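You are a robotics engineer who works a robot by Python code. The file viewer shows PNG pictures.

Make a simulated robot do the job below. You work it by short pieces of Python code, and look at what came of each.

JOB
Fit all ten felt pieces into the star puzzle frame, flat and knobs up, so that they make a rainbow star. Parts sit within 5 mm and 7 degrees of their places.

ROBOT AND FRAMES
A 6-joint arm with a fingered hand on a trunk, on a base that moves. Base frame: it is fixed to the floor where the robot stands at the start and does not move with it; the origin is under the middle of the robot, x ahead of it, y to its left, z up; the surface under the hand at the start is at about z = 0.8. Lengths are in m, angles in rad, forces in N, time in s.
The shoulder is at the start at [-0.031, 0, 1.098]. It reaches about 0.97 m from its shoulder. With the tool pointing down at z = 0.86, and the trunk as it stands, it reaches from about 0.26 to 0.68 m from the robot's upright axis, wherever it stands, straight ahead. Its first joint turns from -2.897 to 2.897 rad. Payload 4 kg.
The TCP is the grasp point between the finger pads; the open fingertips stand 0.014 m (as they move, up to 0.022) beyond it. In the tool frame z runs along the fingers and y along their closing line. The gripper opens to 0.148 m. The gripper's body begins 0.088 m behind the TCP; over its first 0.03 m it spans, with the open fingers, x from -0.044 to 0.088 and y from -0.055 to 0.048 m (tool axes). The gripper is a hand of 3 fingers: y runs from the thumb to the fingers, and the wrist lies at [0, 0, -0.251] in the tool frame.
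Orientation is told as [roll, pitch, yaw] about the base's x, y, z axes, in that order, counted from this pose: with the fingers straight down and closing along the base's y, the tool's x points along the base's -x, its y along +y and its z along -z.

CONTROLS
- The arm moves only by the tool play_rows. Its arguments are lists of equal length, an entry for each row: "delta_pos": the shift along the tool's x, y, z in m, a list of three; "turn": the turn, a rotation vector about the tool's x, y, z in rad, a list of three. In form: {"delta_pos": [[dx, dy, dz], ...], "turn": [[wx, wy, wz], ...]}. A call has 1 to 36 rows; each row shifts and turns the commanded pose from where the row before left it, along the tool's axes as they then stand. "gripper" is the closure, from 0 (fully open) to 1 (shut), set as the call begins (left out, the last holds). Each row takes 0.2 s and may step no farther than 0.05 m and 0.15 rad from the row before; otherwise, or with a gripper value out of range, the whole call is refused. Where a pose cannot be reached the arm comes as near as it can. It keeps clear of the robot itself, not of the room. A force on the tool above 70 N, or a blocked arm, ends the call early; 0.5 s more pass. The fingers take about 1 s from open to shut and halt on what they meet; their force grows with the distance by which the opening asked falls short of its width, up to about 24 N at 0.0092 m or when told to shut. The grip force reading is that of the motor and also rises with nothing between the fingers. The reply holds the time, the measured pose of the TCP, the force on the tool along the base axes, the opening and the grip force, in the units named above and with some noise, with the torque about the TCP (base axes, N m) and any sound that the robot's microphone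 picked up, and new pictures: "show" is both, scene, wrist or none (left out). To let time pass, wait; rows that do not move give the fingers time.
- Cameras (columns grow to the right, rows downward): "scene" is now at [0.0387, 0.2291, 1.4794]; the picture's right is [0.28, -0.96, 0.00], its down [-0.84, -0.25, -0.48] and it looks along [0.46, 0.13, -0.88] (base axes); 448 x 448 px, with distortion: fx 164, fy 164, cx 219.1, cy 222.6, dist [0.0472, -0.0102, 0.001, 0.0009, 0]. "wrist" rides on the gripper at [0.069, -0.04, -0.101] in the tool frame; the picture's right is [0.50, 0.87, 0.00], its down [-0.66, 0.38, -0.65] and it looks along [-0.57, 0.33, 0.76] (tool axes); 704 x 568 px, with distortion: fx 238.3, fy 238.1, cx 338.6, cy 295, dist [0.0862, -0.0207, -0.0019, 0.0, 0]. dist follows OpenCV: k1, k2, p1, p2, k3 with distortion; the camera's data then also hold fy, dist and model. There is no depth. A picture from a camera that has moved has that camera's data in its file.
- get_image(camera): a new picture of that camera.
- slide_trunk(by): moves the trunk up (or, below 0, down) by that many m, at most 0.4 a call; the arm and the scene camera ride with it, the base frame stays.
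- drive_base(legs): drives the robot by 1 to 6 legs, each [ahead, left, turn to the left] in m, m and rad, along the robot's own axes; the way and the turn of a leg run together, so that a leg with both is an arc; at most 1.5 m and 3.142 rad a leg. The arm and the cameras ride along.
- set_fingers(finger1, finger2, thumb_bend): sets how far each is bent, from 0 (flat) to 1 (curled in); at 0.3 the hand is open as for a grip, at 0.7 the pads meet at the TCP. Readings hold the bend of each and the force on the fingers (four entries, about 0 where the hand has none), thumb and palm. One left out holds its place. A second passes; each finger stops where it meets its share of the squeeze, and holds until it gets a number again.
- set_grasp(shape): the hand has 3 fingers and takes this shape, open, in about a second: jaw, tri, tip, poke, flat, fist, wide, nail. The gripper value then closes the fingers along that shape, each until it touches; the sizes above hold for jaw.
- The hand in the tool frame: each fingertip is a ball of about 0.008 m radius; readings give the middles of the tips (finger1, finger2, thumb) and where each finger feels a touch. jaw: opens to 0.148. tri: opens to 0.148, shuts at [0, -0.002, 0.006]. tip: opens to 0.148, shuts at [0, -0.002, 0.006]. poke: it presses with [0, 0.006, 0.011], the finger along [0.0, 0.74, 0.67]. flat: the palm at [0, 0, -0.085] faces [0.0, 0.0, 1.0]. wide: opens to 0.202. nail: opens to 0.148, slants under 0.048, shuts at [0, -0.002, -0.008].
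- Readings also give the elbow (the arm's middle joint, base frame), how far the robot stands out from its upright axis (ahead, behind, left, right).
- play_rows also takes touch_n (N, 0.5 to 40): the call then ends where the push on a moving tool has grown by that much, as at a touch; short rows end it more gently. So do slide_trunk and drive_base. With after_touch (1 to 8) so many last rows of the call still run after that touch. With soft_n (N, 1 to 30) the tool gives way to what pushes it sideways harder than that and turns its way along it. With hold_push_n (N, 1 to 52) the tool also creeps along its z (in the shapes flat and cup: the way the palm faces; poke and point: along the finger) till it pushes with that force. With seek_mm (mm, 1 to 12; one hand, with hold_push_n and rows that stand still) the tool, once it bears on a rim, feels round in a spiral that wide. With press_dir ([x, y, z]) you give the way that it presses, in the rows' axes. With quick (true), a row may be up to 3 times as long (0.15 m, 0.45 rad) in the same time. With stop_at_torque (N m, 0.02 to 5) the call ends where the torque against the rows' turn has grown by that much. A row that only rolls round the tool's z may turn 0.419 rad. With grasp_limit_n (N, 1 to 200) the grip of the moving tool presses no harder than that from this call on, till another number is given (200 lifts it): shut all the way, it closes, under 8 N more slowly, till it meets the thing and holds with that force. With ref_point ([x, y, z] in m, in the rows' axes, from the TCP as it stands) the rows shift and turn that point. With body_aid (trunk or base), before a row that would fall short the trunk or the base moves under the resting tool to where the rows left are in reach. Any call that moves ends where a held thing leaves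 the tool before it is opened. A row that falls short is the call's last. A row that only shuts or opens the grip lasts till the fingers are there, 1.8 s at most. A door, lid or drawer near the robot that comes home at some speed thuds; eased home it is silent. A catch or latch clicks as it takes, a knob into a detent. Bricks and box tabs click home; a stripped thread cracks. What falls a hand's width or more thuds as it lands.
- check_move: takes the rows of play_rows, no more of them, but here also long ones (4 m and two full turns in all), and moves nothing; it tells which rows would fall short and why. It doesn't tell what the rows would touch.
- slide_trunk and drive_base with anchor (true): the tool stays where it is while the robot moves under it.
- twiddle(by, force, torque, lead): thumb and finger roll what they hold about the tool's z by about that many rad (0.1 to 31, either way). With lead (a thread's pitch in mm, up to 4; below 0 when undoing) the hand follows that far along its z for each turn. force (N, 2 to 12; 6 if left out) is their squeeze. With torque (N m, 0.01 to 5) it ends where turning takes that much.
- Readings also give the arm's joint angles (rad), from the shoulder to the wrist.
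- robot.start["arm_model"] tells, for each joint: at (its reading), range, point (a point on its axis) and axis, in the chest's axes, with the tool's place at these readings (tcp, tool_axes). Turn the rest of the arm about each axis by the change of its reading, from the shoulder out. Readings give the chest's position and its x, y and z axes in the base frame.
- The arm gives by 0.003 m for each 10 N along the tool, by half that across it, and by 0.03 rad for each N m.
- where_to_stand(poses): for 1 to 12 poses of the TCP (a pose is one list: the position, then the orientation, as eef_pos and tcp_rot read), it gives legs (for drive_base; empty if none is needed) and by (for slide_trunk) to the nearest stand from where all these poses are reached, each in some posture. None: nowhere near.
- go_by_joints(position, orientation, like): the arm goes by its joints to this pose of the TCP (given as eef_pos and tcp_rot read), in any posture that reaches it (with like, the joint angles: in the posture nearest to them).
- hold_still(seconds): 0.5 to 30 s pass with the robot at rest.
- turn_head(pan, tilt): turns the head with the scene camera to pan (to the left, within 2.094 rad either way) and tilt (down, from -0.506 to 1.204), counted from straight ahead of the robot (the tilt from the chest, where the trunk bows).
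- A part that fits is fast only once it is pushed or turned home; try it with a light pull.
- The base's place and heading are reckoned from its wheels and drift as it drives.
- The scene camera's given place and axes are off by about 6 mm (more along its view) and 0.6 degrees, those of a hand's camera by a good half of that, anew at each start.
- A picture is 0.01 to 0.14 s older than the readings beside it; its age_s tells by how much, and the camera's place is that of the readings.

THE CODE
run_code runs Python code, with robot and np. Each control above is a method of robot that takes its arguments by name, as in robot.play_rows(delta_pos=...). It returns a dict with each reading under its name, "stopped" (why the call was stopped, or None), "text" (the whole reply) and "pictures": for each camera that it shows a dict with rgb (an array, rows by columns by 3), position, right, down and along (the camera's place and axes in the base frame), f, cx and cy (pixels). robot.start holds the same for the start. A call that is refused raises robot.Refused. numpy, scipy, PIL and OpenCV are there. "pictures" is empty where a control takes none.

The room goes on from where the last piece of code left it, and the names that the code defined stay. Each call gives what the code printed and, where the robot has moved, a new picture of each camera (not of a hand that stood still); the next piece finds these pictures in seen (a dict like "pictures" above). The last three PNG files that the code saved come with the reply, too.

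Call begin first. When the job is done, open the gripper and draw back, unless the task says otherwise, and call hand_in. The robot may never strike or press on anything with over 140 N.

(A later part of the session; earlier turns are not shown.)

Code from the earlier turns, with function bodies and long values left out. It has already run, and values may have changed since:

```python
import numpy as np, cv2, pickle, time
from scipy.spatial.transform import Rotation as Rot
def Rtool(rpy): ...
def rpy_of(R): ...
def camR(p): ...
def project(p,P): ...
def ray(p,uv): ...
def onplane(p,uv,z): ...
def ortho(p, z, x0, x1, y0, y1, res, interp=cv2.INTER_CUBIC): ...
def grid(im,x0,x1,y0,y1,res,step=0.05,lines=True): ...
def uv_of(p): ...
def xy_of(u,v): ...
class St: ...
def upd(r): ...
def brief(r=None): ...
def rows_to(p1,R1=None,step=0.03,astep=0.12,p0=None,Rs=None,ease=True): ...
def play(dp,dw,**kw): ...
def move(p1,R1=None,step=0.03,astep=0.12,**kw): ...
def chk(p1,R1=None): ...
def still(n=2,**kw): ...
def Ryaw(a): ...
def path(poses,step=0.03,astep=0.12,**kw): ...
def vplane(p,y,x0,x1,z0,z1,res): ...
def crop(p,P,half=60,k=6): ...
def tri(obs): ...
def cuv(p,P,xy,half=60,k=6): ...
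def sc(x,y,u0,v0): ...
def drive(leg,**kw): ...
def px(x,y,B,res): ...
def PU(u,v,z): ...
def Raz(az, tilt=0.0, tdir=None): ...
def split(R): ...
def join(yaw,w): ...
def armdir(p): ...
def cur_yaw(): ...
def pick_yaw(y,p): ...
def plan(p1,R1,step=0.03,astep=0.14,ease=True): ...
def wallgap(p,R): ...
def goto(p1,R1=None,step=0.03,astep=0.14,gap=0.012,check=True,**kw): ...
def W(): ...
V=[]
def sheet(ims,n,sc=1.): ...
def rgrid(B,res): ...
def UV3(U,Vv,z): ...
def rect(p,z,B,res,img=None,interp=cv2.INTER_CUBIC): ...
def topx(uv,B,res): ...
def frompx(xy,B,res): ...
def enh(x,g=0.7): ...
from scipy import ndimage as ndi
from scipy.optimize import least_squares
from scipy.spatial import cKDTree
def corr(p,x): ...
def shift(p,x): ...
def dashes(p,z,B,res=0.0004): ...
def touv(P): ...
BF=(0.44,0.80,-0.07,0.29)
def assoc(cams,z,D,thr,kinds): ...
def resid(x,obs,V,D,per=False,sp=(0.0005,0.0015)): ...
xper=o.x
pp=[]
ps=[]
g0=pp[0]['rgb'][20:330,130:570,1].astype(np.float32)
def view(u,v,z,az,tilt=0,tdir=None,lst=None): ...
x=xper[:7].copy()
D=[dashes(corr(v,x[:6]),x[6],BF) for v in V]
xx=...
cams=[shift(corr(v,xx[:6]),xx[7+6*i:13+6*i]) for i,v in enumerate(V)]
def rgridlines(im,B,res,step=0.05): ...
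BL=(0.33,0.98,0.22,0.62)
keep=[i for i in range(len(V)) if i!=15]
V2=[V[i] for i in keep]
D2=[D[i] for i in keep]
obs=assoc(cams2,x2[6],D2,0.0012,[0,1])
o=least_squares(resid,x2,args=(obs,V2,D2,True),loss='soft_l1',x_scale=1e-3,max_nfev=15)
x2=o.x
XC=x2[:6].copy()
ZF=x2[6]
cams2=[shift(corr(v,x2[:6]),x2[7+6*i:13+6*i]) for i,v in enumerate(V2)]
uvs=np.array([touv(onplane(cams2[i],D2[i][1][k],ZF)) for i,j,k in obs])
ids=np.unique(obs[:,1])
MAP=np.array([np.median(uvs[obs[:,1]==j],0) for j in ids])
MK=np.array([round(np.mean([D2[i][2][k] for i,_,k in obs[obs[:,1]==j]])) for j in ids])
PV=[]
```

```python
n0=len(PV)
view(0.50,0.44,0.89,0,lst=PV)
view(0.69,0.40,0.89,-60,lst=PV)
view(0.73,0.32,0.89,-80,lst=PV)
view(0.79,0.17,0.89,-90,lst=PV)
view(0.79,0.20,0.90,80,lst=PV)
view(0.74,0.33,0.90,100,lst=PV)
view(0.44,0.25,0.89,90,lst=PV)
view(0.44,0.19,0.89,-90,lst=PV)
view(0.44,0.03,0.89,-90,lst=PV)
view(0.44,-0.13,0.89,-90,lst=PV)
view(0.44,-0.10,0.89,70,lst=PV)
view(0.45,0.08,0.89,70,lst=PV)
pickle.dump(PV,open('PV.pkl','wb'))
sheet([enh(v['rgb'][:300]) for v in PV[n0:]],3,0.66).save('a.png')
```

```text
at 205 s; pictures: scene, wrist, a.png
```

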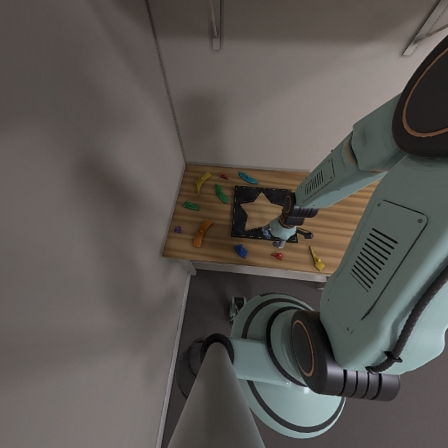

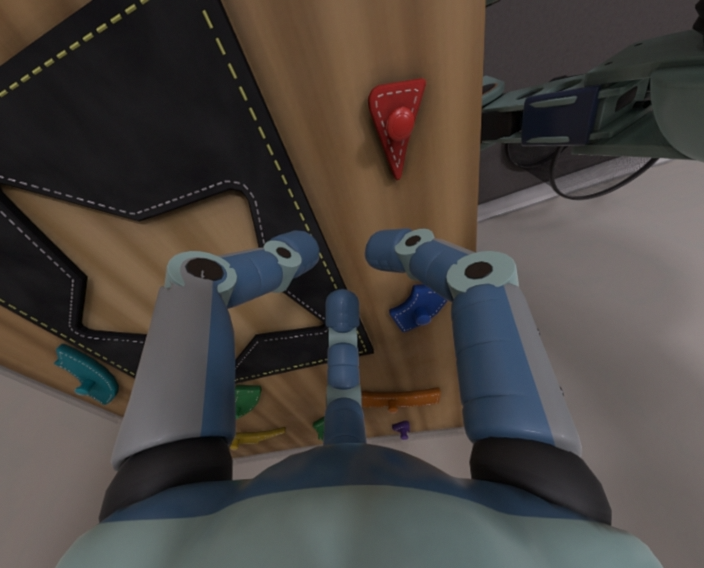

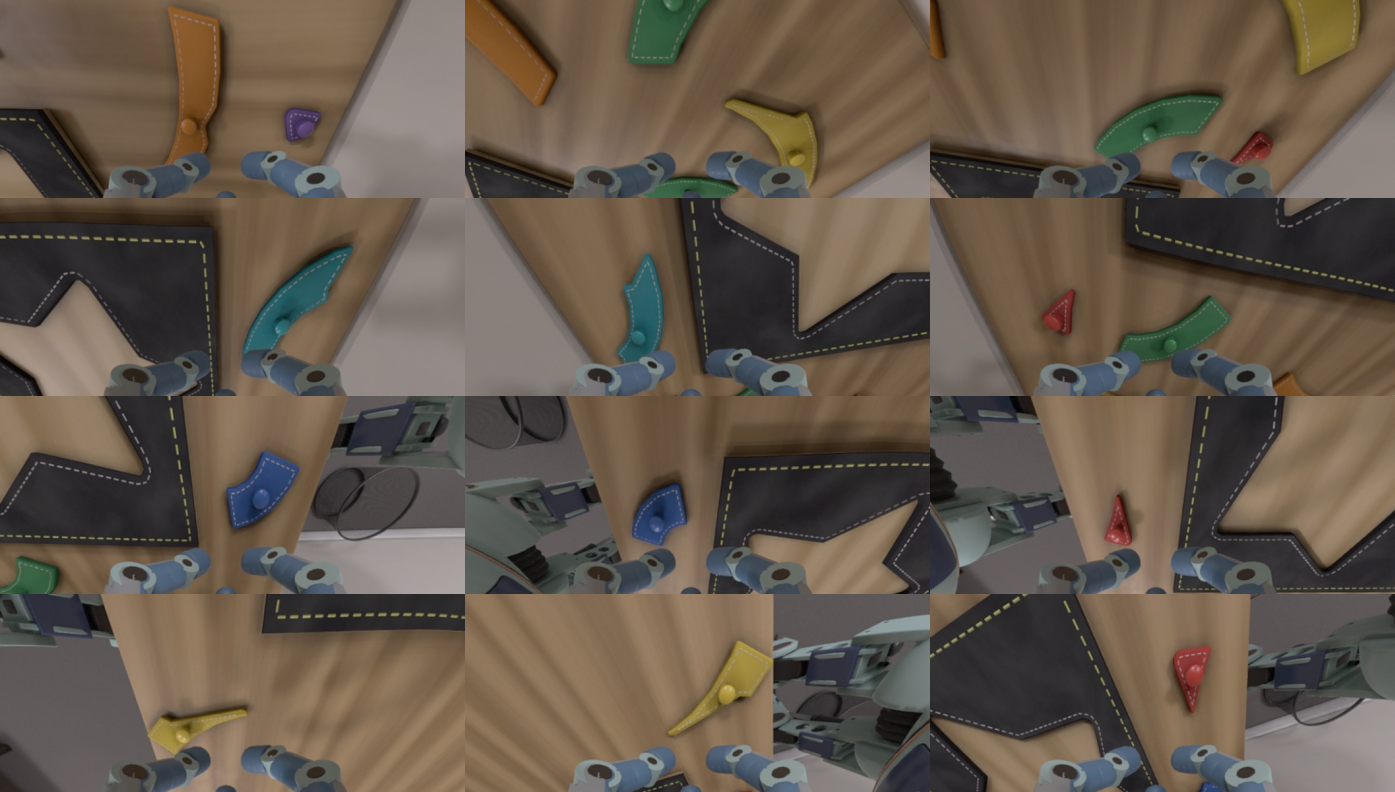

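```python
CEN=dict(purple=(0.485,0.525),blue=(0.408,0.214),teal=(0.862,0.19),green1=(0.728,0.325),green2=(0.63,0.485),yellow1=(0.795,0.44),yellow2=(0.41,-0.11),orange=(0.478,0.40),red1=(0.85,0.325),red2=(0.40,0.05))
HALF=dict(purple=0.03,blue=0.05,teal=0.085,green1=0.085,green2=0.065,yellow1=0.105,yellow2=0.075,orange=0.09,red1=0.04,red2=0.04)
allv=[corr(v,XC) for v in V+PV]
# static hand masks
def handmask(views):
    st=np.array([v['rgb'] for v in views]).astype(np.float32); med=np.median(st,0)
    m=((med[...,2]>med[...,0]*0.97)&(np.median(np.abs(st-med),0).mean(-1)<14))
    m[440:]=True; m=ndi.binary_closing(m,iterations=4); m[440:]=True; m=ndi.binary_fill_holes(m)
    lab,n=ndi.label(m); m=lab==lab[500,350]
    return ndi.binary_dilation(m,iterations=5)
def polymask(polys):
    m=np.zeros((568,704),np.uint8)
    for p in polys: cv2.fillPoly(m,[np.array(p,np.int32)],1)
    return m>0
MW=polymask([[(0,115),(50,120),(90,165),(90,230),(125,265),(215,420),(240,450),(240,470),(320,440),(322,385),(345,375),(365,390),(366,438),(465,465),(485,415),(570,255),(600,150),(650,110),(703,105),(703,567),(0,567)]])
MT=polymask([[(105,460),(158,255),(200,245),(240,248),(300,224),(325,240),(322,265),(240,305),(240,470),(320,440),(320,295),(342,282),(365,295),(369,438),(465,465),(445,300),(358,265),(362,235),(415,220),(470,245),(522,255),(592,450),(703,540),(703,567),(0,567),(0,540)]])
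def vis(p,z,B,res):
    m=(~(MW if p['shape']=='wide' else MT)).astype(np.uint8); m[:2]=0;m[:,:2]=0;m[:,-2:]=0
    return rect(p,z,B,res,img=m,interp=cv2.INTER_NEAREST)>0
def box(c,h): return (c[0]-h,c[0]+h,c[1]-h,c[1]+h)
def near(name,maxd=0.27):
    c_=PU(*CEN[name],0.808); out=[]
    for i,p in enumerate(allv):
        if np.linalg.norm(p['position']-c_)<maxd and vis(p,0.808,box(CEN[name],HALF[name]*0.5),0.002).mean()>0.3: out.append(i)
    return out
def stack(name,z,res=0.0004,views=None):
    B=box(CEN[name],HALF[name]); st=[]
    for p in (views or [allv[i] for i in near(name)]):
        im=rect(p,z,B,res).astype(np.float32); im[~vis(p,z,B,res)]=np.nan; st.append(im)
    return np.array(st)
import warnings; warnings.simplefilter('ignore')
tiles=[]
for nme in CEN:
    st=stack(nme,0.808,HALF[nme]*2/350); print(nme,near(nme)); tiles.append(enh(np.nan_to_num(np.nanmedian(st,0))))
sheet(tiles,4).save('a.png')
```

```text
purple [23, 24, 26]
blue [12, 13, 32, 33]
teal [19, 20, 29, 30]
green1 [15, 16, 20, 21, 22, 27, 28, 31]
green2 [21, 22, 23, 24, 27]
yellow1 [27, 28]
yellow2 [10, 11, 35, 36]
orange [13, 14, 23, 24, 25, 26]
red1 [20, 21, 28, 31]
red2 [11, 12, 34, 37]
at 205 s; pictures: a.png
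```

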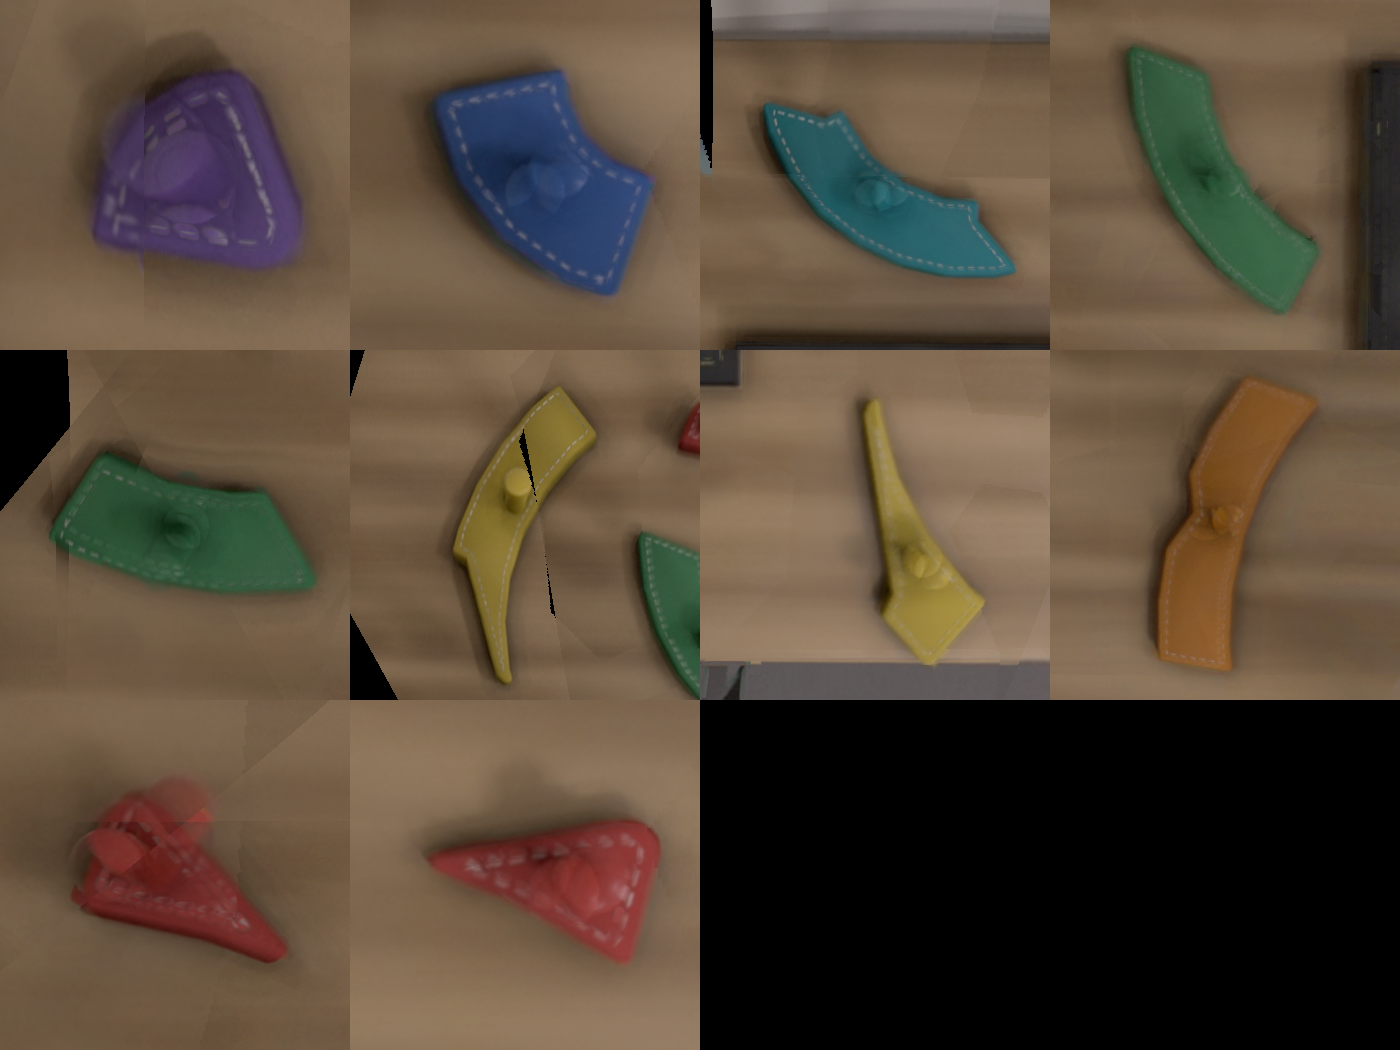

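```python
h6=r'''
def chroma(im):
    f=im.astype(np.float32)+4; return f/f.sum(-1,keepdims=True)
def stitchmap(im,mask,res):
    g=im.astype(np.float32).min(-1); k=int(0.004/res)|1
    t=cv2.morphologyEx(cv2.GaussianBlur(g,(0,0),0.0003/res),cv2.MORPH_TOPHAT,cv2.getStructuringElement(cv2.MORPH_ELLIPSE,(k,k)))
    return np.clip(t-3,0,25)*mask
'''
open('h6.py','w').write(h6); exec(h6)
res=0.0003
COL={}
for nme in CEN:
    st=stack(nme,0.808,0.001); med=np.nanmedian(st,0); ch=chroma(np.nan_to_num(med)); H=ch.shape[0]
    wood=np.median(ch.reshape(-1,3),0); dd=np.linalg.norm(ch-wood,axis=-1); cm=np.zeros((H,H),bool); cm[H//2-8:H//2+8,H//2-8:H//2+8]=True
    m=cm&(dd>=np.percentile(dd[cm],50)); COL[nme]=np.median(ch[m],0); print(nme,COL[nme].round(3),wood.round(3),np.median(med[m],0))
WOOD=np.array([0.452,0.331,0.217])
def alpha(im,name):
    ch=chroma(im); d=COL[name]-WOOD; t=(ch-WOOD)@d/(d@d); off=np.linalg.norm(ch-WOOD-t[...,None]*d,axis=-1)
    return t,off
def pmask(im,name,vm=None):
    t,off=alpha(im,name); m=(t>0.5)&(off<0.07)&(im.max(-1)>15)
    if vm is not None: m&=vm
    m=ndi.binary_opening(m,iterations=2); m=ndi.binary_closing(m,iterations=6); m=ndi.binary_fill_holes(m)
    lab,n=ndi.label(m)
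    if n==0: return m
    H=m.shape[0]; yy,xx_=np.indices(m.shape); w=np.exp(-((yy-H/2)**2+(xx_-H/2)**2)/(2*(H/5)**2))
    return lab==(1+np.argmax(ndi.sum(w,lab,range(1,n+1))))
tiles=[]
for nme in ['orange','yellow2','yellow1','red1','purple']:
    B=box(CEN[nme],HALF[nme]); rs=HALF[nme]*2/500
    for i in (near(nme,0.3)*2)[:4]:
        im=rect(allv[i],0.808,B,rs); m=pmask(im,nme,vis(allv[i],0.808,B,rs)); e=enh(im); cs,_=cv2.findContours(m.astype(np.uint8),cv2.RETR_EXTERNAL,cv2.CHAIN_APPROX_NONE); cv2.drawContours(e,cs,-1,(255,255,255),1); tiles.append(e)
sheet(tiles,5,0.56).save('a.png')
```

```text
purple [0.323 0.217 0.46 ] [0.433 0.33  0.235] [41.  25.5 61. ]
blue [0.156 0.279 0.564] [0.43  0.33  0.239] [11.   23.   50.75]
teal [0.138 0.415 0.448] [0.433 0.332 0.235] [13.   46.5  50.25]
green1 [0.218 0.496 0.286] [0.433 0.333 0.235] [19.25 50.5  27.5 ]
green2 [0.207 0.521 0.27 ] [0.439 0.333 0.228] [ 9.5 29.5 13.5]
yellow1 [0.486 0.39  0.124] [0.442 0.333 0.226] [91.5 72.  20. ]
yellow2 [0.472 0.378 0.15 ] [0.428 0.331 0.242] [82.  64.5 22.5]
orange [0.601 0.318 0.079] [0.44  0.331 0.228] [79. 40.  7.]
red1 [0.678 0.173 0.149] [0.445 0.33  0.224] [68.5 14.  11.5]
red2 [0.649 0.184 0.166] [0.435 0.33  0.234] [74.   18.25 16.25]
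at 205 s; pictures: a.png
```

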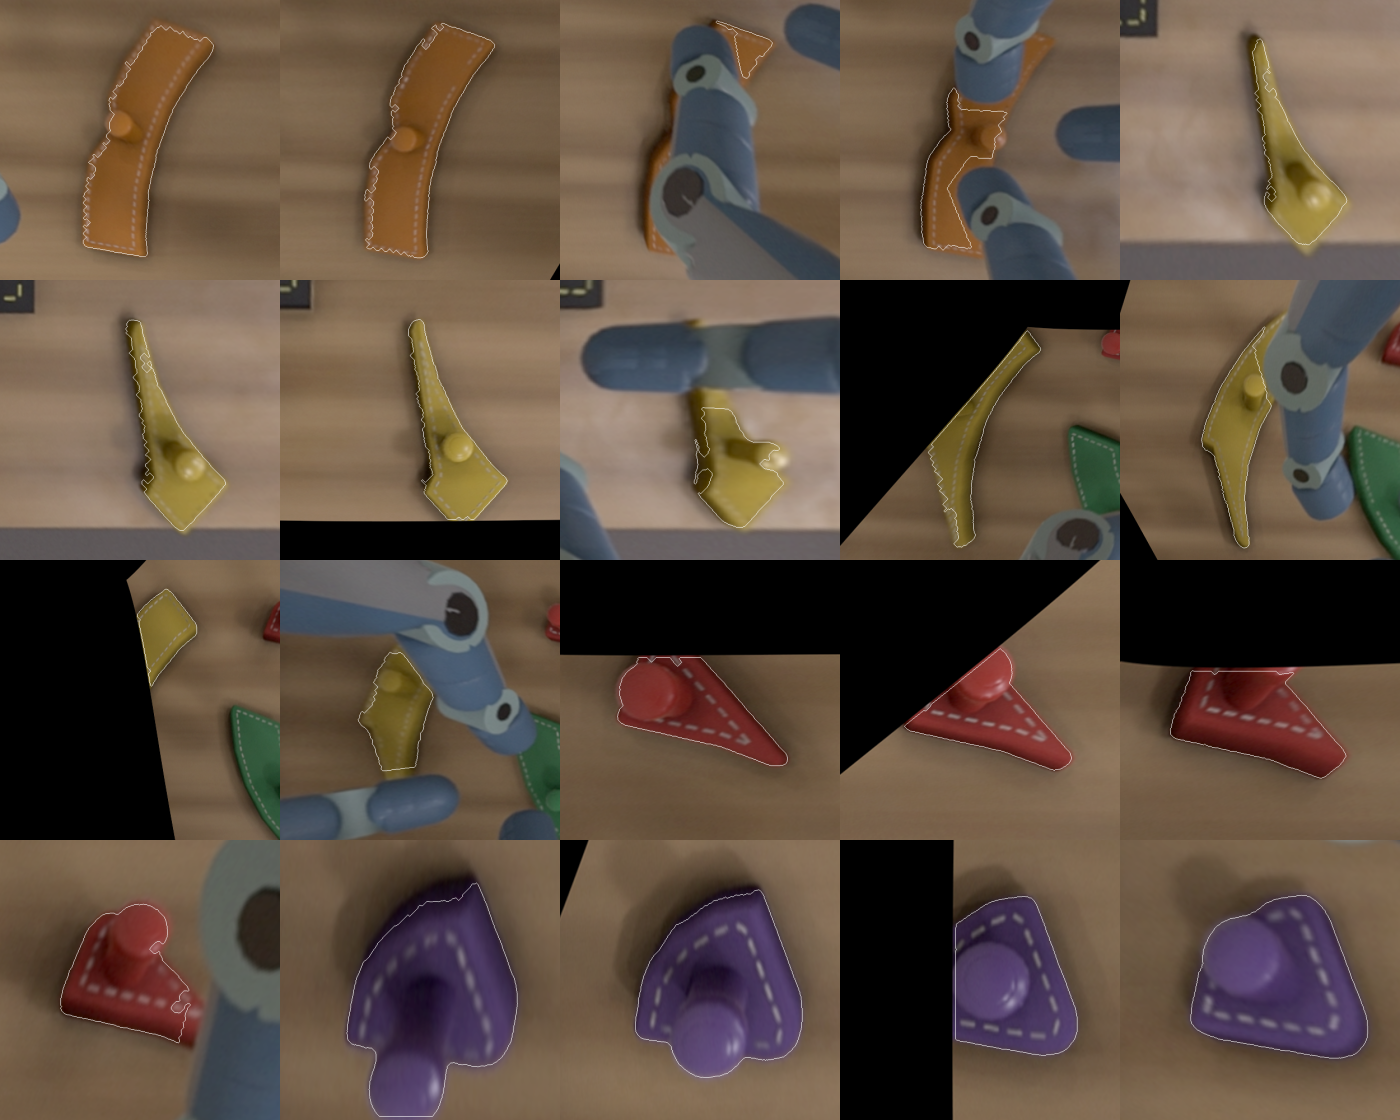

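```python
h7=r'''
def peaks(sm,ok,thr,curv):
    mx=(sm==ndi.maximum_filter(sm,7))&(sm>thr)&ok; mx[:2]=0;mx[-2:]=0;mx[:,:2]=0;mx[:,-2:]=0
    out=[];val=[]
    for y,x in zip(*np.nonzero(mx)):
        gx=(sm[y,x+1]-sm[y,x-1])/2; gy=(sm[y+1,x]-sm[y-1,x])/2; hxy=(sm[y+1,x+1]+sm[y-1,x-1]-sm[y+1,x-1]-sm[y-1,x+1])/4
        Hs=np.array([[sm[y,x+1]+sm[y,x-1]-2*sm[y,x],hxy],[hxy,sm[y+1,x]+sm[y-1,x]-2*sm[y,x]]])
        if np.linalg.eigvalsh(Hs).max()>-curv*sm[y,x]: continue
        d=-np.linalg.solve(Hs,[gx,gy])
        if np.abs(d).max()<1.5: out.append([x+d[0],y+d[1]]); val.append(sm[y,x])
    return np.array(out).reshape(-1,2),np.array(val)
CH=dict(purple=1,blue=0,teal=0,green1=0,green2=0,yellow1=2,yellow2=2,orange=2,red1=1,red2=1)
def tophat(im,name,res):
    g=cv2.GaussianBlur(im[...,CH[name]].astype(np.float32),(0,0),0.00025/res); k=int(0.0036/res)|1
    return cv2.morphologyEx(g,cv2.MORPH_TOPHAT,cv2.getStructuringElement(cv2.MORPH_ELLIPSE,(k,k)))
def pdashes(p,name,z,B,res=0.0003,vm=None):
    im=rect(p,z,B,res); th=tophat(im,name,res); sm=cv2.GaussianBlur(th,(0,0),0.0007/res)
    k=int(0.0045/res)|1; med=cv2.medianBlur(im,k); t,off=alpha(med,name); ok=(t>0.45)&(off<0.08)&(med.max(-1)>14)
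    if vm is not None: ok&=vm
    xy,val=peaks(sm,ok,3.0,0.008)
    return frompx(xy,B,res),val
def rot2(a): return np.array([[np.cos(a),-np.sin(a)],[np.sin(a),np.cos(a)]])
'''
open('h7.py','w').write(h7); exec(h7)
PD={}
for nme in CEN:
    B=box(CEN[nme],HALF[nme]); L=[]
    for i in near(nme,0.34):
        q,val=pdashes(allv[i],nme,0.808,B,vm=vis(allv[i],0.808,B,0.0003))
        if len(q)>=6: L.append((i,q))
    PD[nme]=L
import matplotlib; matplotlib.use('Agg'); import matplotlib.pyplot as plt
fig,ax=plt.subplots(3,4,figsize=(14,10.5))
for a_,nme in zip(ax.ravel(),CEN):
    for i,q in PD[nme]: a_.plot(-q[:,1],q[:,0],'.',ms=3,label=str(i))
    a_.set_aspect('equal'); a_.set_title(nme); a_.legend(fontsize=5)
plt.tight_layout(); plt.savefig('a.png',dpi=100); plt.close()
```

```text
Traceback (most recent call last):
  File "code27", line 33, in <module>
    import matplotlib; matplotlib.use('Agg'); import matplotlib.pyplot as plt
    ^^^^^^^^^^^^^^^^^
ModuleNotFoundError: No module named 'matplotlib'
at 205 s; pictures: none, as the robot has not moved
```

```python
def align(q,ref,rng=0.003,sig=0.0005):
    # best rigid fit of q to ref, searched on a grid, then ICP
    T=cKDTree(ref); g=np.arange(-rng,rng+1e-9,0.0003); best=(-1,)
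    for du in g:
        for dv in g:
            d=T.query(q+[du,dv])[0]; sc_=np.exp(-d**2/(2*sig**2)).sum()-0.3*(du*du+dv*dv)/0.002**2
            if sc_>best[0]: best=(sc_,du,dv)
    if len(best)==1: return q,np.zeros(3),0
    c_=q.mean(0); x=np.array([best[1],best[2],0.])
    for it in range(4):
        f=lambda x:(q-c_)@rot2(x[2]).T+c_+x[:2]
        d,j=T.query(f(x)); m=d<0.001
        if m.sum()<3: return q,x,0
        x=least_squares(lambda x:np.r_[(f(x)[m]-ref[j[m]]).ravel()/0.0003,x[2]/0.004],x,x_scale=1e-3).x
    return f(x),x,m.sum()
MOD={}; rows=[]; ALV={}
for nme in CEN:
    L=sorted(PD[nme],key=lambda t:-len(t[1])); ref=L[0][1]; done={L[0][0]:(ref,np.zeros(3))}
    for rep in range(2):
        for i,q in L[1:]:
            if i in done: continue
            q2,x_,n=align(q,ref)
            if n>=max(5,0.35*len(q)) or n>=12:
                done[i]=(q2,x_); ref=np.vstack([ref,q2[cKDTree(ref).query(q2)[0]>0.0015]])
    ms=np.mean([x_[:2] for _,x_ in done.values()],0)
    allq=np.vstack([q for q,_ in done.values()])-ms
    T=cKDTree(allq); pts=[]; cnt=[]
    for r_ in ref-ms:
        j=T.query_ball_point(r_,0.001); pts.append(allq[j].mean(0)); cnt.append(len(j))
    MOD[nme]=dict(d=np.array(pts),n=np.array(cnt)); ALV[nme]={}
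    dirs=[];sh=[]
    for i,(q2,x_) in done.items():
        c_=dict(PD[nme])[i].mean(0); cp=allv[i]['position']; dirs.append((c_-uv_of(cp))/(cp[2]-0.808)); sh.append(x_[:2]-ms)
        # view with its pose corrected
        R3=Rot.from_rotvec([0,0,x_[2]]).as_matrix(); c3=PU(*c_,0.808); np_=R3@(cp-c3)+c3+PU(*(x_[:2]-ms),0)
        ALV[nme][i]=shift(allv[i],np.r_[np_-cp,0,0,x_[2]])
    dirs=np.array(dirs)-np.mean(dirs,0); sh=np.array(sh)
    print(nme,len(done),'of',len(L),'dz %.4f'%(-(dirs*sh).sum()/(dirs**2).sum()),'shift rms mm %.2f'%(1000*np.sqrt((sh**2).mean())))
tiles=[]
for nme in CEN:
    rs=HALF[nme]*2/350; st=stack(nme,0.808,rs,list(ALV[nme].values())); e=enh(np.nan_to_num(np.nanmedian(st,0)))
    for q,n in zip(topx(MOD[nme]['d'],box(CEN[nme],HALF[nme]),rs),MOD[nme]['n']): cv2.circle(e,tuple(np.round(q).astype(int).tolist()),1,(255,255,255) if n>1 else (0,0,0),-1)
    tiles.append(e)
sheet(tiles,4).save('a.png')
```

```text
purple 3 of 5 dz 0.0026 shift rms mm 1.30
blue 9 of 9 dz 0.0026 shift rms mm 1.53
teal 8 of 8 dz 0.0019 shift rms mm 1.09
green1 13 of 14 dz 0.0021 shift rms mm 1.85
green2 9 of 9 dz 0.0023 shift rms mm 1.82
yellow1 5 of 5 dz 0.0013 shift rms mm 1.44
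yellow2 6 of 6 dz 0.0019 shift rms mm 0.90
orange 5 of 6 dz 0.0026 shift rms mm 1.18
red1 6 of 8 dz 0.0002 shift rms mm 1.40
red2 9 of 9 dz 0.0020 shift rms mm 1.18
at 205 s; pictures: a.png
```

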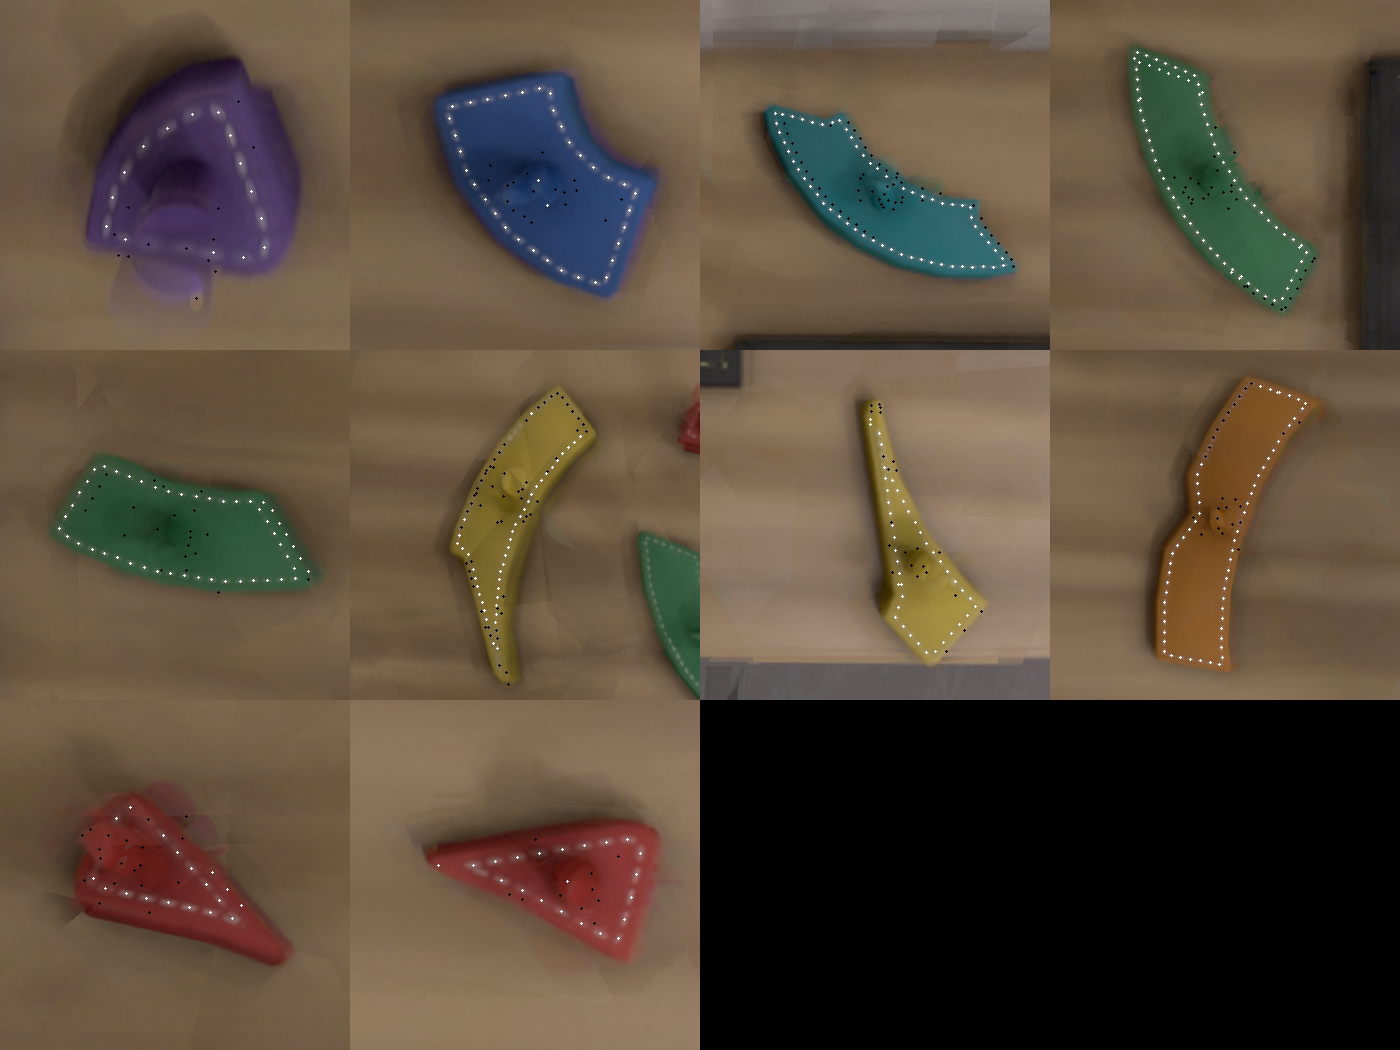

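```python
ZP=0.8105
def build(nme,views,z=ZP,cen=None,rng=0.0024):
    cen=CEN[nme] if cen is None else cen
    B=box(cen,HALF[nme]); L=[]
    for i,p in enumerate(views):
        vm=p['vm'](p,z,B,0.0003) if 'vm' in p else vis(p,z,B,0.0003)
        q,val=pdashes(p,nme,z,B,vm=vm)
        if len(q)>=6: L.append((i,q))
    L.sort(key=lambda t:-len(t[1])); ref=L[0][1]; done={L[0][0]:(ref,np.zeros(3))}
    for rep in range(2):
        for i,q in L[1:]:
            if i in done: continue
            q2,x_,n=align(q,ref,rng)
            if n>=max(5,0.35*len(q)) or n>=12:
                done[i]=(q2,x_); ref=np.vstack([ref,q2[cKDTree(ref).query(q2)[0]>0.0015]])
    ms=np.mean([x_[:2] for _,x_ in done.values()],0)
    allq=np.vstack([q for q,_ in done.values()])-ms
    T=cKDTree(allq); pts=[]; cnt=[]
    for r_ in ref-ms:
        j=T.query_ball_point(r_,0.001); pts.append(allq[j].mean(0)); cnt.append(len(j))
    av=[];sh=[]
    for i,(q2,x_) in done.items():
        c_=dict(L)[i].mean(0); cp=views[i]['position']; sh.append(x_[:2]-ms)
        R3=Rot.from_rotvec([0,0,x_[2]]).as_matrix(); c3=PU(*c_,z); np_=R3@(cp-c3)+c3+PU(*(x_[:2]-ms),0)
        av.append(shift(views[i],np.r_[np_-cp,0,0,x_[2]]))
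    print(nme,len(done),'of',len(L),'shift rms mm %.2f'%(1000*np.sqrt((np.array(sh)**2).mean())))
    return dict(d=np.array(pts),n=np.array(cnt),views=av)
for nme in CEN: MOD[nme]=build(nme,[allv[i] for i in near(nme,0.31 if nme=='yellow1' else 0.28)])
rs=0.0004; BP=(0,0.28,0,0.28)
tiles=[]
for nme in CEN:
    h=HALF[nme]; st=stack(nme,ZP,0.0005,MOD[nme]['views']); e=enh(np.nan_to_num(np.nanmedian(st,0)))
    for q,n in zip(topx(MOD[nme]['d'],box(CEN[nme],h),0.0005),MOD[nme]['n']): cv2.circle(e,tuple(np.round(q).astype(int).tolist()),1,(255,255,255) if n>1 else (0,0,0),-1)
    t=np.zeros((420,420,3),np.uint8); k=(420-e.shape[0])//2; t[k:k+e.shape[0],k:k+e.shape[1]]=e; tiles.append(t[:,35:385])
sheet(tiles,4).save('a.png')
st=[]
for p in cams2[:9]:
    im=rect(p,ZF,BF,0.0004).astype(np.float32); im[~vis(p,ZF,BF,0.0004)]=np.nan; st.append(im)
FIM=np.nan_to_num(np.nanmedian(st,0)); e=enh(FIM)
for q in topx(MAP,BF,0.0004): cv2.circle(e,tuple(np.round(q).astype(int).tolist()),1,(255,0,0),-1)
rgridlines(e,BF,0.0004).save('b.png')
```

```text
purple 3 of 3 shift rms mm 0.31
blue 5 of 5 shift rms mm 0.80
teal 4 of 4 shift rms mm 0.55
green1 9 of 9 shift rms mm 0.81
green2 5 of 5 shift rms mm 0.56
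yellow1 4 of 4 shift rms mm 0.77
yellow2 4 of 4 shift rms mm 0.43
orange 5 of 5 shift rms mm 0.54
red1 5 of 5 shift rms mm 0.77
red2 5 of 5 shift rms mm 0.70
at 205 s; pictures: a.png, b.png
```

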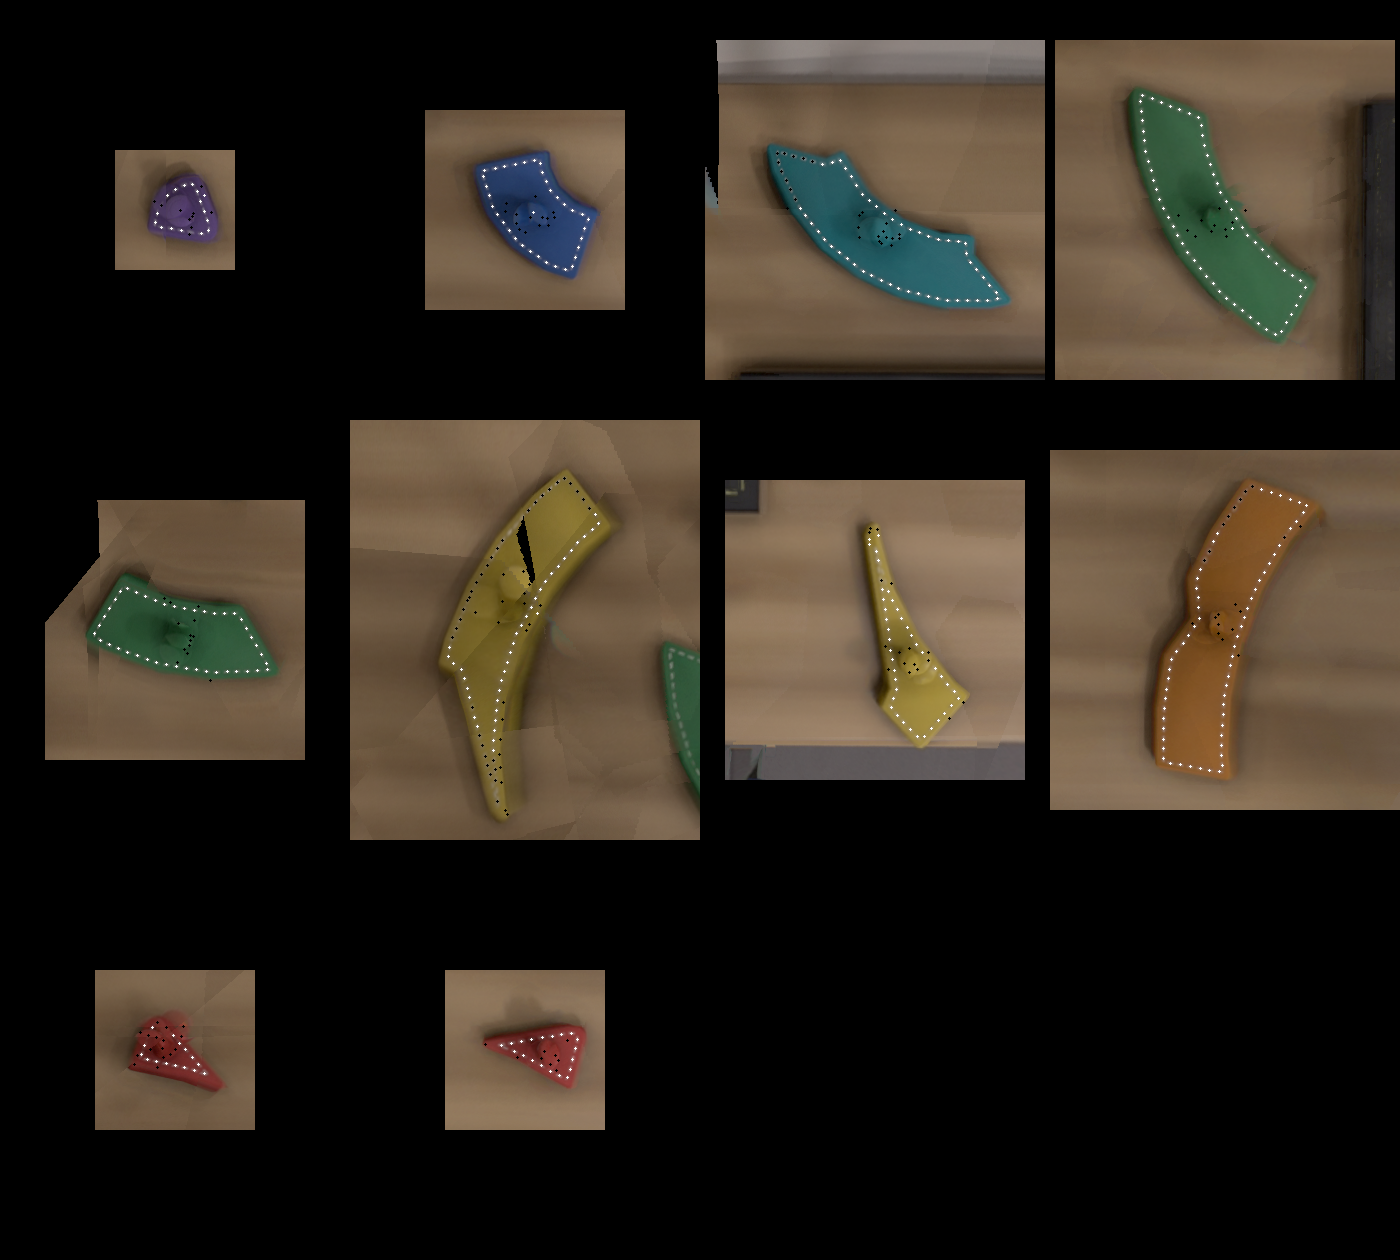

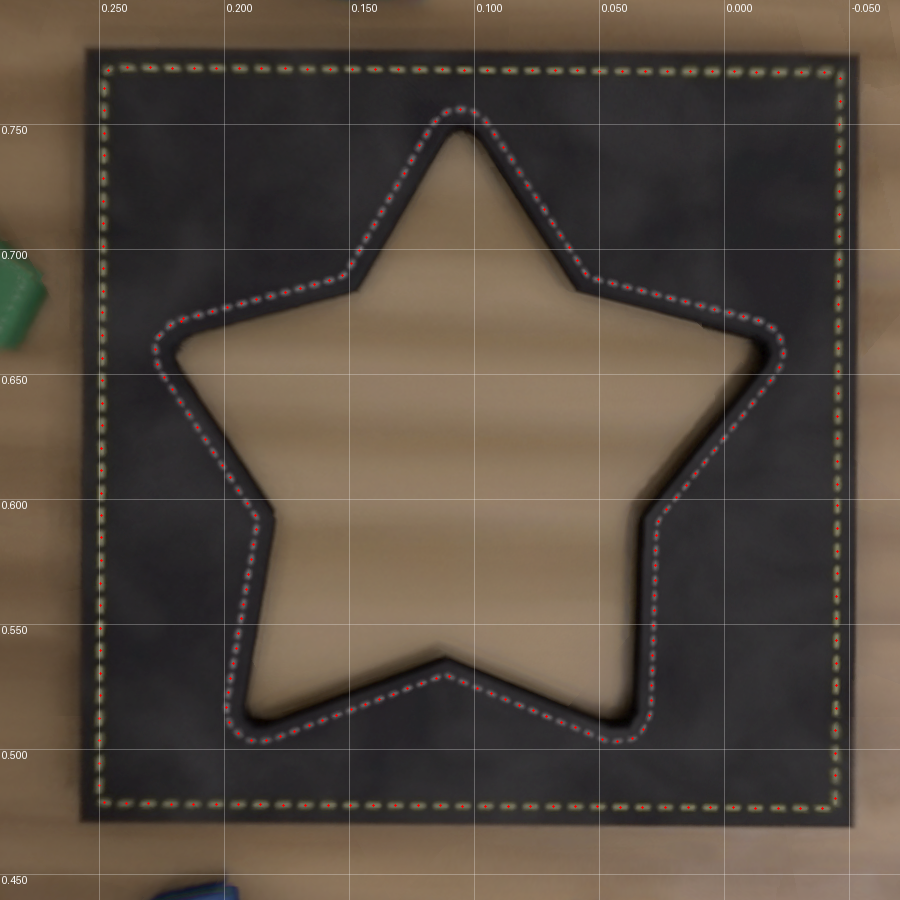

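```python
h8=r'''
def sdpoly(P,K):
    A=K; Bv=np.roll(K,-1,0); E=Bv-A; d=P[...,None,:]-A
    t=np.clip((d*E).sum(-1)/(E*E).sum(-1),0,1); dist=np.linalg.norm(d-t[...,None]*E,axis=-1).min(-1)
    y=P[...,1:2]; cond=(A[:,1]>y)!=(Bv[:,1]>y); xi=A[:,0]+(y-A[:,1])*E[:,0]/np.where(np.abs(E[:,1])<1e-12,1e-12,E[:,1])
    ins=(cond&(P[...,0:1]<xi)).sum(-1)%2==1
    return np.where(ins,-dist,dist)
BAND=dict(purple=0,blue=1,teal=2,green1=3,green2=3,yellow1=4,yellow2=4,orange=5,red1=6,red2=6)
def app(T,q): return q@rot2(T[2]).T+T[:2]
def inv(T): return np.r_[-rot2(-T[2])@T[:2],-T[2]]
def mul(A,B): return np.r_[app(A,B[:2]),A[2]+B[2]]
def wrap(a): return (a+np.pi)%(2*np.pi)-np.pi
'''
open('h8.py','w').write(h8); exec(h8)
K0=frompx(np.array([(460,135),(575,298),(758,352),(637,515),(622,712),(446,653),(255,712),(280,515),(182,352),(362,296)],float),BF,0.0004)
wq=MAP[MK==0]
o=least_squares(lambda x:(sdpoly(wq,x[:20].reshape(10,2))-x[20])/0.0002,np.r_[K0.ravel(),0.01],loss='soft_l1',x_scale=1e-3)
K=o.x[:20].reshape(10,2); RS=o.x[20]; print(K.round(4),RS,np.sqrt(np.mean(o.fun**2))*0.2)
def goodpts(nme):
    m=MOD[nme]; k=m['n']>1
    if nme in('yellow1','teal','orange'): k=k|True
    return m['d'][k]
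PT={n:goodpts(n) for n in CEN}
def fitcirc2(q,r_in,r_out):
    best=(-1,);rng=np.random.default_rng(0); c0=q.mean(0)
    for a_ in np.arange(0,6.283,0.02):
        for dd in np.arange(r_in*0.6,r_out,0.001):
            c_=c0+dd*np.array([np.cos(a_),np.sin(a_)]); r_=np.linalg.norm(q-c_,axis=1)
            sc_=np.exp(-np.minimum((r_-r_in)**2,(r_-r_out)**2)/(2*0.001**2)).sum()
            if sc_>best[0]: best=(sc_,c_)
    c_=best[1]; r_=np.linalg.norm(q-c_,axis=1); mi=abs(r_-r_in)<0.0015; mo=abs(r_-r_out)<0.0015
    o=least_squares(lambda x:np.r_[np.linalg.norm(q[mi]-x[:2],axis=1)-x[2],np.linalg.norm(q[mo]-x[:2],axis=1)-x[3]]/0.0002,np.r_[c_,r_in,r_out],loss='cauchy',x_scale=1e-3)
    return o.x,mi.sum(),mo.sum(),np.median(abs(o.fun))*0.2
CC={}
for nme in ['blue','teal','green1','green2','yellow1','yellow2','orange']:
    k=BAND[nme]; f=fitcirc2(PT[nme],0.035*k+0.0045,0.035*(k+1)-0.0045); CC[nme]=f[0][:2]; print(nme,f[0].round(4),f[1:])
```

```text
[[ 0.7427  0.1058]
 [ 0.6774  0.0633]
 [ 0.6588 -0.0098]
 [ 0.5961  0.0406]
 [ 0.5166  0.0432]
 [ 0.5446  0.1119]
 [ 0.5169  0.1859]
 [ 0.5951  0.1727]
 [ 0.6589  0.2144]
 [ 0.6778  0.1433]] 0.013505970013116797 0.10118332497868021
blue [0.4355 0.1749 0.0345 0.0605] (np.int64(1), np.int64(15), np.float64(0.1618873829428713))
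teal [0.9167 0.1426 0.0743 0.1001] (np.int64(3), np.int64(30), np.float64(0.15199224432231595))
green1 [0.7841 0.2292 0.1127 0.1378] (np.int64(2), np.int64(30), np.float64(0.12388912025436405))
green2 [0.7517 0.4567 0.1165 0.1427] (np.int64(2), np.int64(19), np.float64(0.12304586186320798))
yellow1 [0.7346 0.3068 0.1489 0.1734] (np.int64(31), np.int64(2), np.float64(0.17311508304221346))
yellow2 [ 0.4906 -0.2664  0.1613  0.1878] (np.int64(15), np.int64(2), np.float64(0.11900526148159174))
orange [0.4204 0.2153 0.1864 0.2136] (np.int64(29), np.int64(4), np.float64(0.1240516508750622))
at 205 s; pictures: none, as the robot has not moved
```

```python
for nme in ['blue','teal','green1','green2','yellow1','yellow2','orange']:
    q=PT[nme]; c_=CC[nme]; r_=np.linalg.norm(q-c_,axis=1)
    g=np.arange(r_.min(),r_.max(),0.0002); dens=np.exp(-(r_[None]-g[:,None])**2/(2*0.0006**2)).sum(1)
    r1=g[dens.argmax()]; dens[abs(g-r1)<0.015]=0; r2=g[dens.argmax()]; x=np.r_[c_,min(r1,r2),max(r1,r2)]
    for thr in (0.002,0.001,0.0007):
        r_=np.linalg.norm(q-x[:2],axis=1); mi=abs(r_-x[2])<thr; mo=abs(r_-x[3])<thr
        o=least_squares(lambda x:np.r_[np.linalg.norm(q[mi]-x[:2],axis=1)-x[2],np.linalg.norm(q[mo]-x[:2],axis=1)-x[3]]/0.0002,x,loss='cauchy',x_scale=1e-3); x=o.x
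    CC[nme]=x[:2]; print(nme,x.round(4),(x[3]-x[2]).round(4),mi.sum(),mo.sum(),(np.median(abs(o.fun))*0.2).round(2))
```

```text
blue [0.436  0.1746 0.0321 0.061 ] 0.029 8 14 0.15
teal [0.9162 0.1428 0.0702 0.0996] 0.0294 15 30 0.14
green1 [0.7842 0.229  0.1087 0.138 ] 0.0293 20 29 0.12
green2 [0.752  0.4566 0.1138 0.143 ] 0.0293 12 18 0.12
yellow1 [0.7351 0.308  0.1477 0.177 ] 0.0294 31 20 0.16
yellow2 [ 0.4908 -0.2666  0.1615  0.1907] 0.0291 14 5 0.08
orange [0.4205 0.2156 0.1861 0.2153] 0.0292 29 22 0.09
at 205 s; pictures: none, as the robot has not moved
```

```python
def psd(P,nme,G,cut=True):
    k=BAND[nme]; C=G['C']; r=np.linalg.norm(P-C,axis=-1); rb=np.r_[-1,G['r'],1.]
    L=[sdpoly(P,K)-G['rho'],rb[k]+G['e']-r,r-rb[k+1]+G['e']]
    if cut and nme[:-1] in('green','yellow'):
        a,off=G['cut'][nme[:-1]]; n=np.array([-np.sin(a),np.cos(a)]); L.append(G['side'][nme]*((P-C)@n-off)+G['ec'])
    return np.max(L,0)
def score(d,s=0.0012): return np.exp(-d**2/(2*s*s)).mean()
SOL={}
for tip in range(0,10,2):
    G=dict(C=K[tip].copy(),r=0.0275+0.0385*np.arange(6),rho=0.0,e=0.0046)
    Ts={}
    for nme in CC:
        q=PT[nme]-CC[nme]; angs=np.arange(0,2*np.pi,0.01)
        sc_=[score(psd(q@rot2(a).T+G['C'],nme,G,False),0.003) for a in angs]; a=angs[np.argmax(sc_)]
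        Ts[nme]=np.r_[G['C']-rot2(a)@CC[nme],a]
    names=list(Ts)
    def f(x):
        G2=dict(G,C=x[:2],rho=x[2],r=x[3:9],e=x[9])
        return np.concatenate([psd(app(x[10+3*i:13+3*i],PT[n]),n,G2,False) for i,n in enumerate(names)])/0.0005
    x0=np.r_[G['C'],0,G['r'],G['e'],np.concatenate([Ts[n] for n in names])]
    o=least_squares(f,x0,loss='soft_l1',x_scale=1e-3,max_nfev=30)
    o=least_squares(f,o.x,loss='cauchy',x_scale=1e-3,max_nfev=40); x=o.x
    SOL[tip]=(dict(G,C=x[:2],rho=x[2],r=x[3:9],e=x[9]),{n:x[10+3*i:13+3*i] for i,n in enumerate(names)})
    print(tip,'cost %.1f'%o.cost,'inl',(abs(o.fun)<1).sum(),len(o.fun),(x[:2]-K[tip]).round(4),x[2:10].round(4))
RGB=dict(purple=(170,90,255),blue=(70,110,255),teal=(0,220,230),green1=(0,230,60),green2=(120,255,150),yellow1=(255,240,0),yellow2=(255,255,150),orange=(255,140,0),red1=(255,30,30),red2=(255,120,120))
tiles=[]
for tip in SOL:
    e=cv2.resize(FIM.astype(np.uint8),(450,450))//2
    for n,T in SOL[tip][1].items():
        for q in topx(app(T,PT[n]),BF,0.0008): cv2.circle(e,tuple(np.round(q).astype(int).tolist()),1,RGB[n],-1)
    tiles.append(e)
sheet(tiles,3).save('a.png')
```

```text
0 cost 252.8 inl 316 427 [ 0.0039 -0.0023] [0.0037 0.0276 0.0656 0.1039 0.1422 0.1806 0.2188 0.0045]
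2 cost 258.2 inl 308 427 [-0.0126 -0.0081] [0.0014 0.0345 0.0696 0.105  0.1404 0.1757 0.211  0.0031]
4 cost 259.1 inl 306 427 [-0.0048 -0.008 ] [0.003  0.0314 0.0678 0.1046 0.1413 0.1778 0.2143 0.0037]
6 cost 202.1 inl 348 427 [0.001  0.0005] [0.003  0.0281 0.0659 0.104  0.142  0.18   0.2179 0.0044]
8 cost 311.7 inl 272 427 [0.002  0.0088] [-0.0013  0.039   0.0716  0.1044  0.1373  0.17    0.2029  0.0018]
at 205 s; pictures: a.png
```

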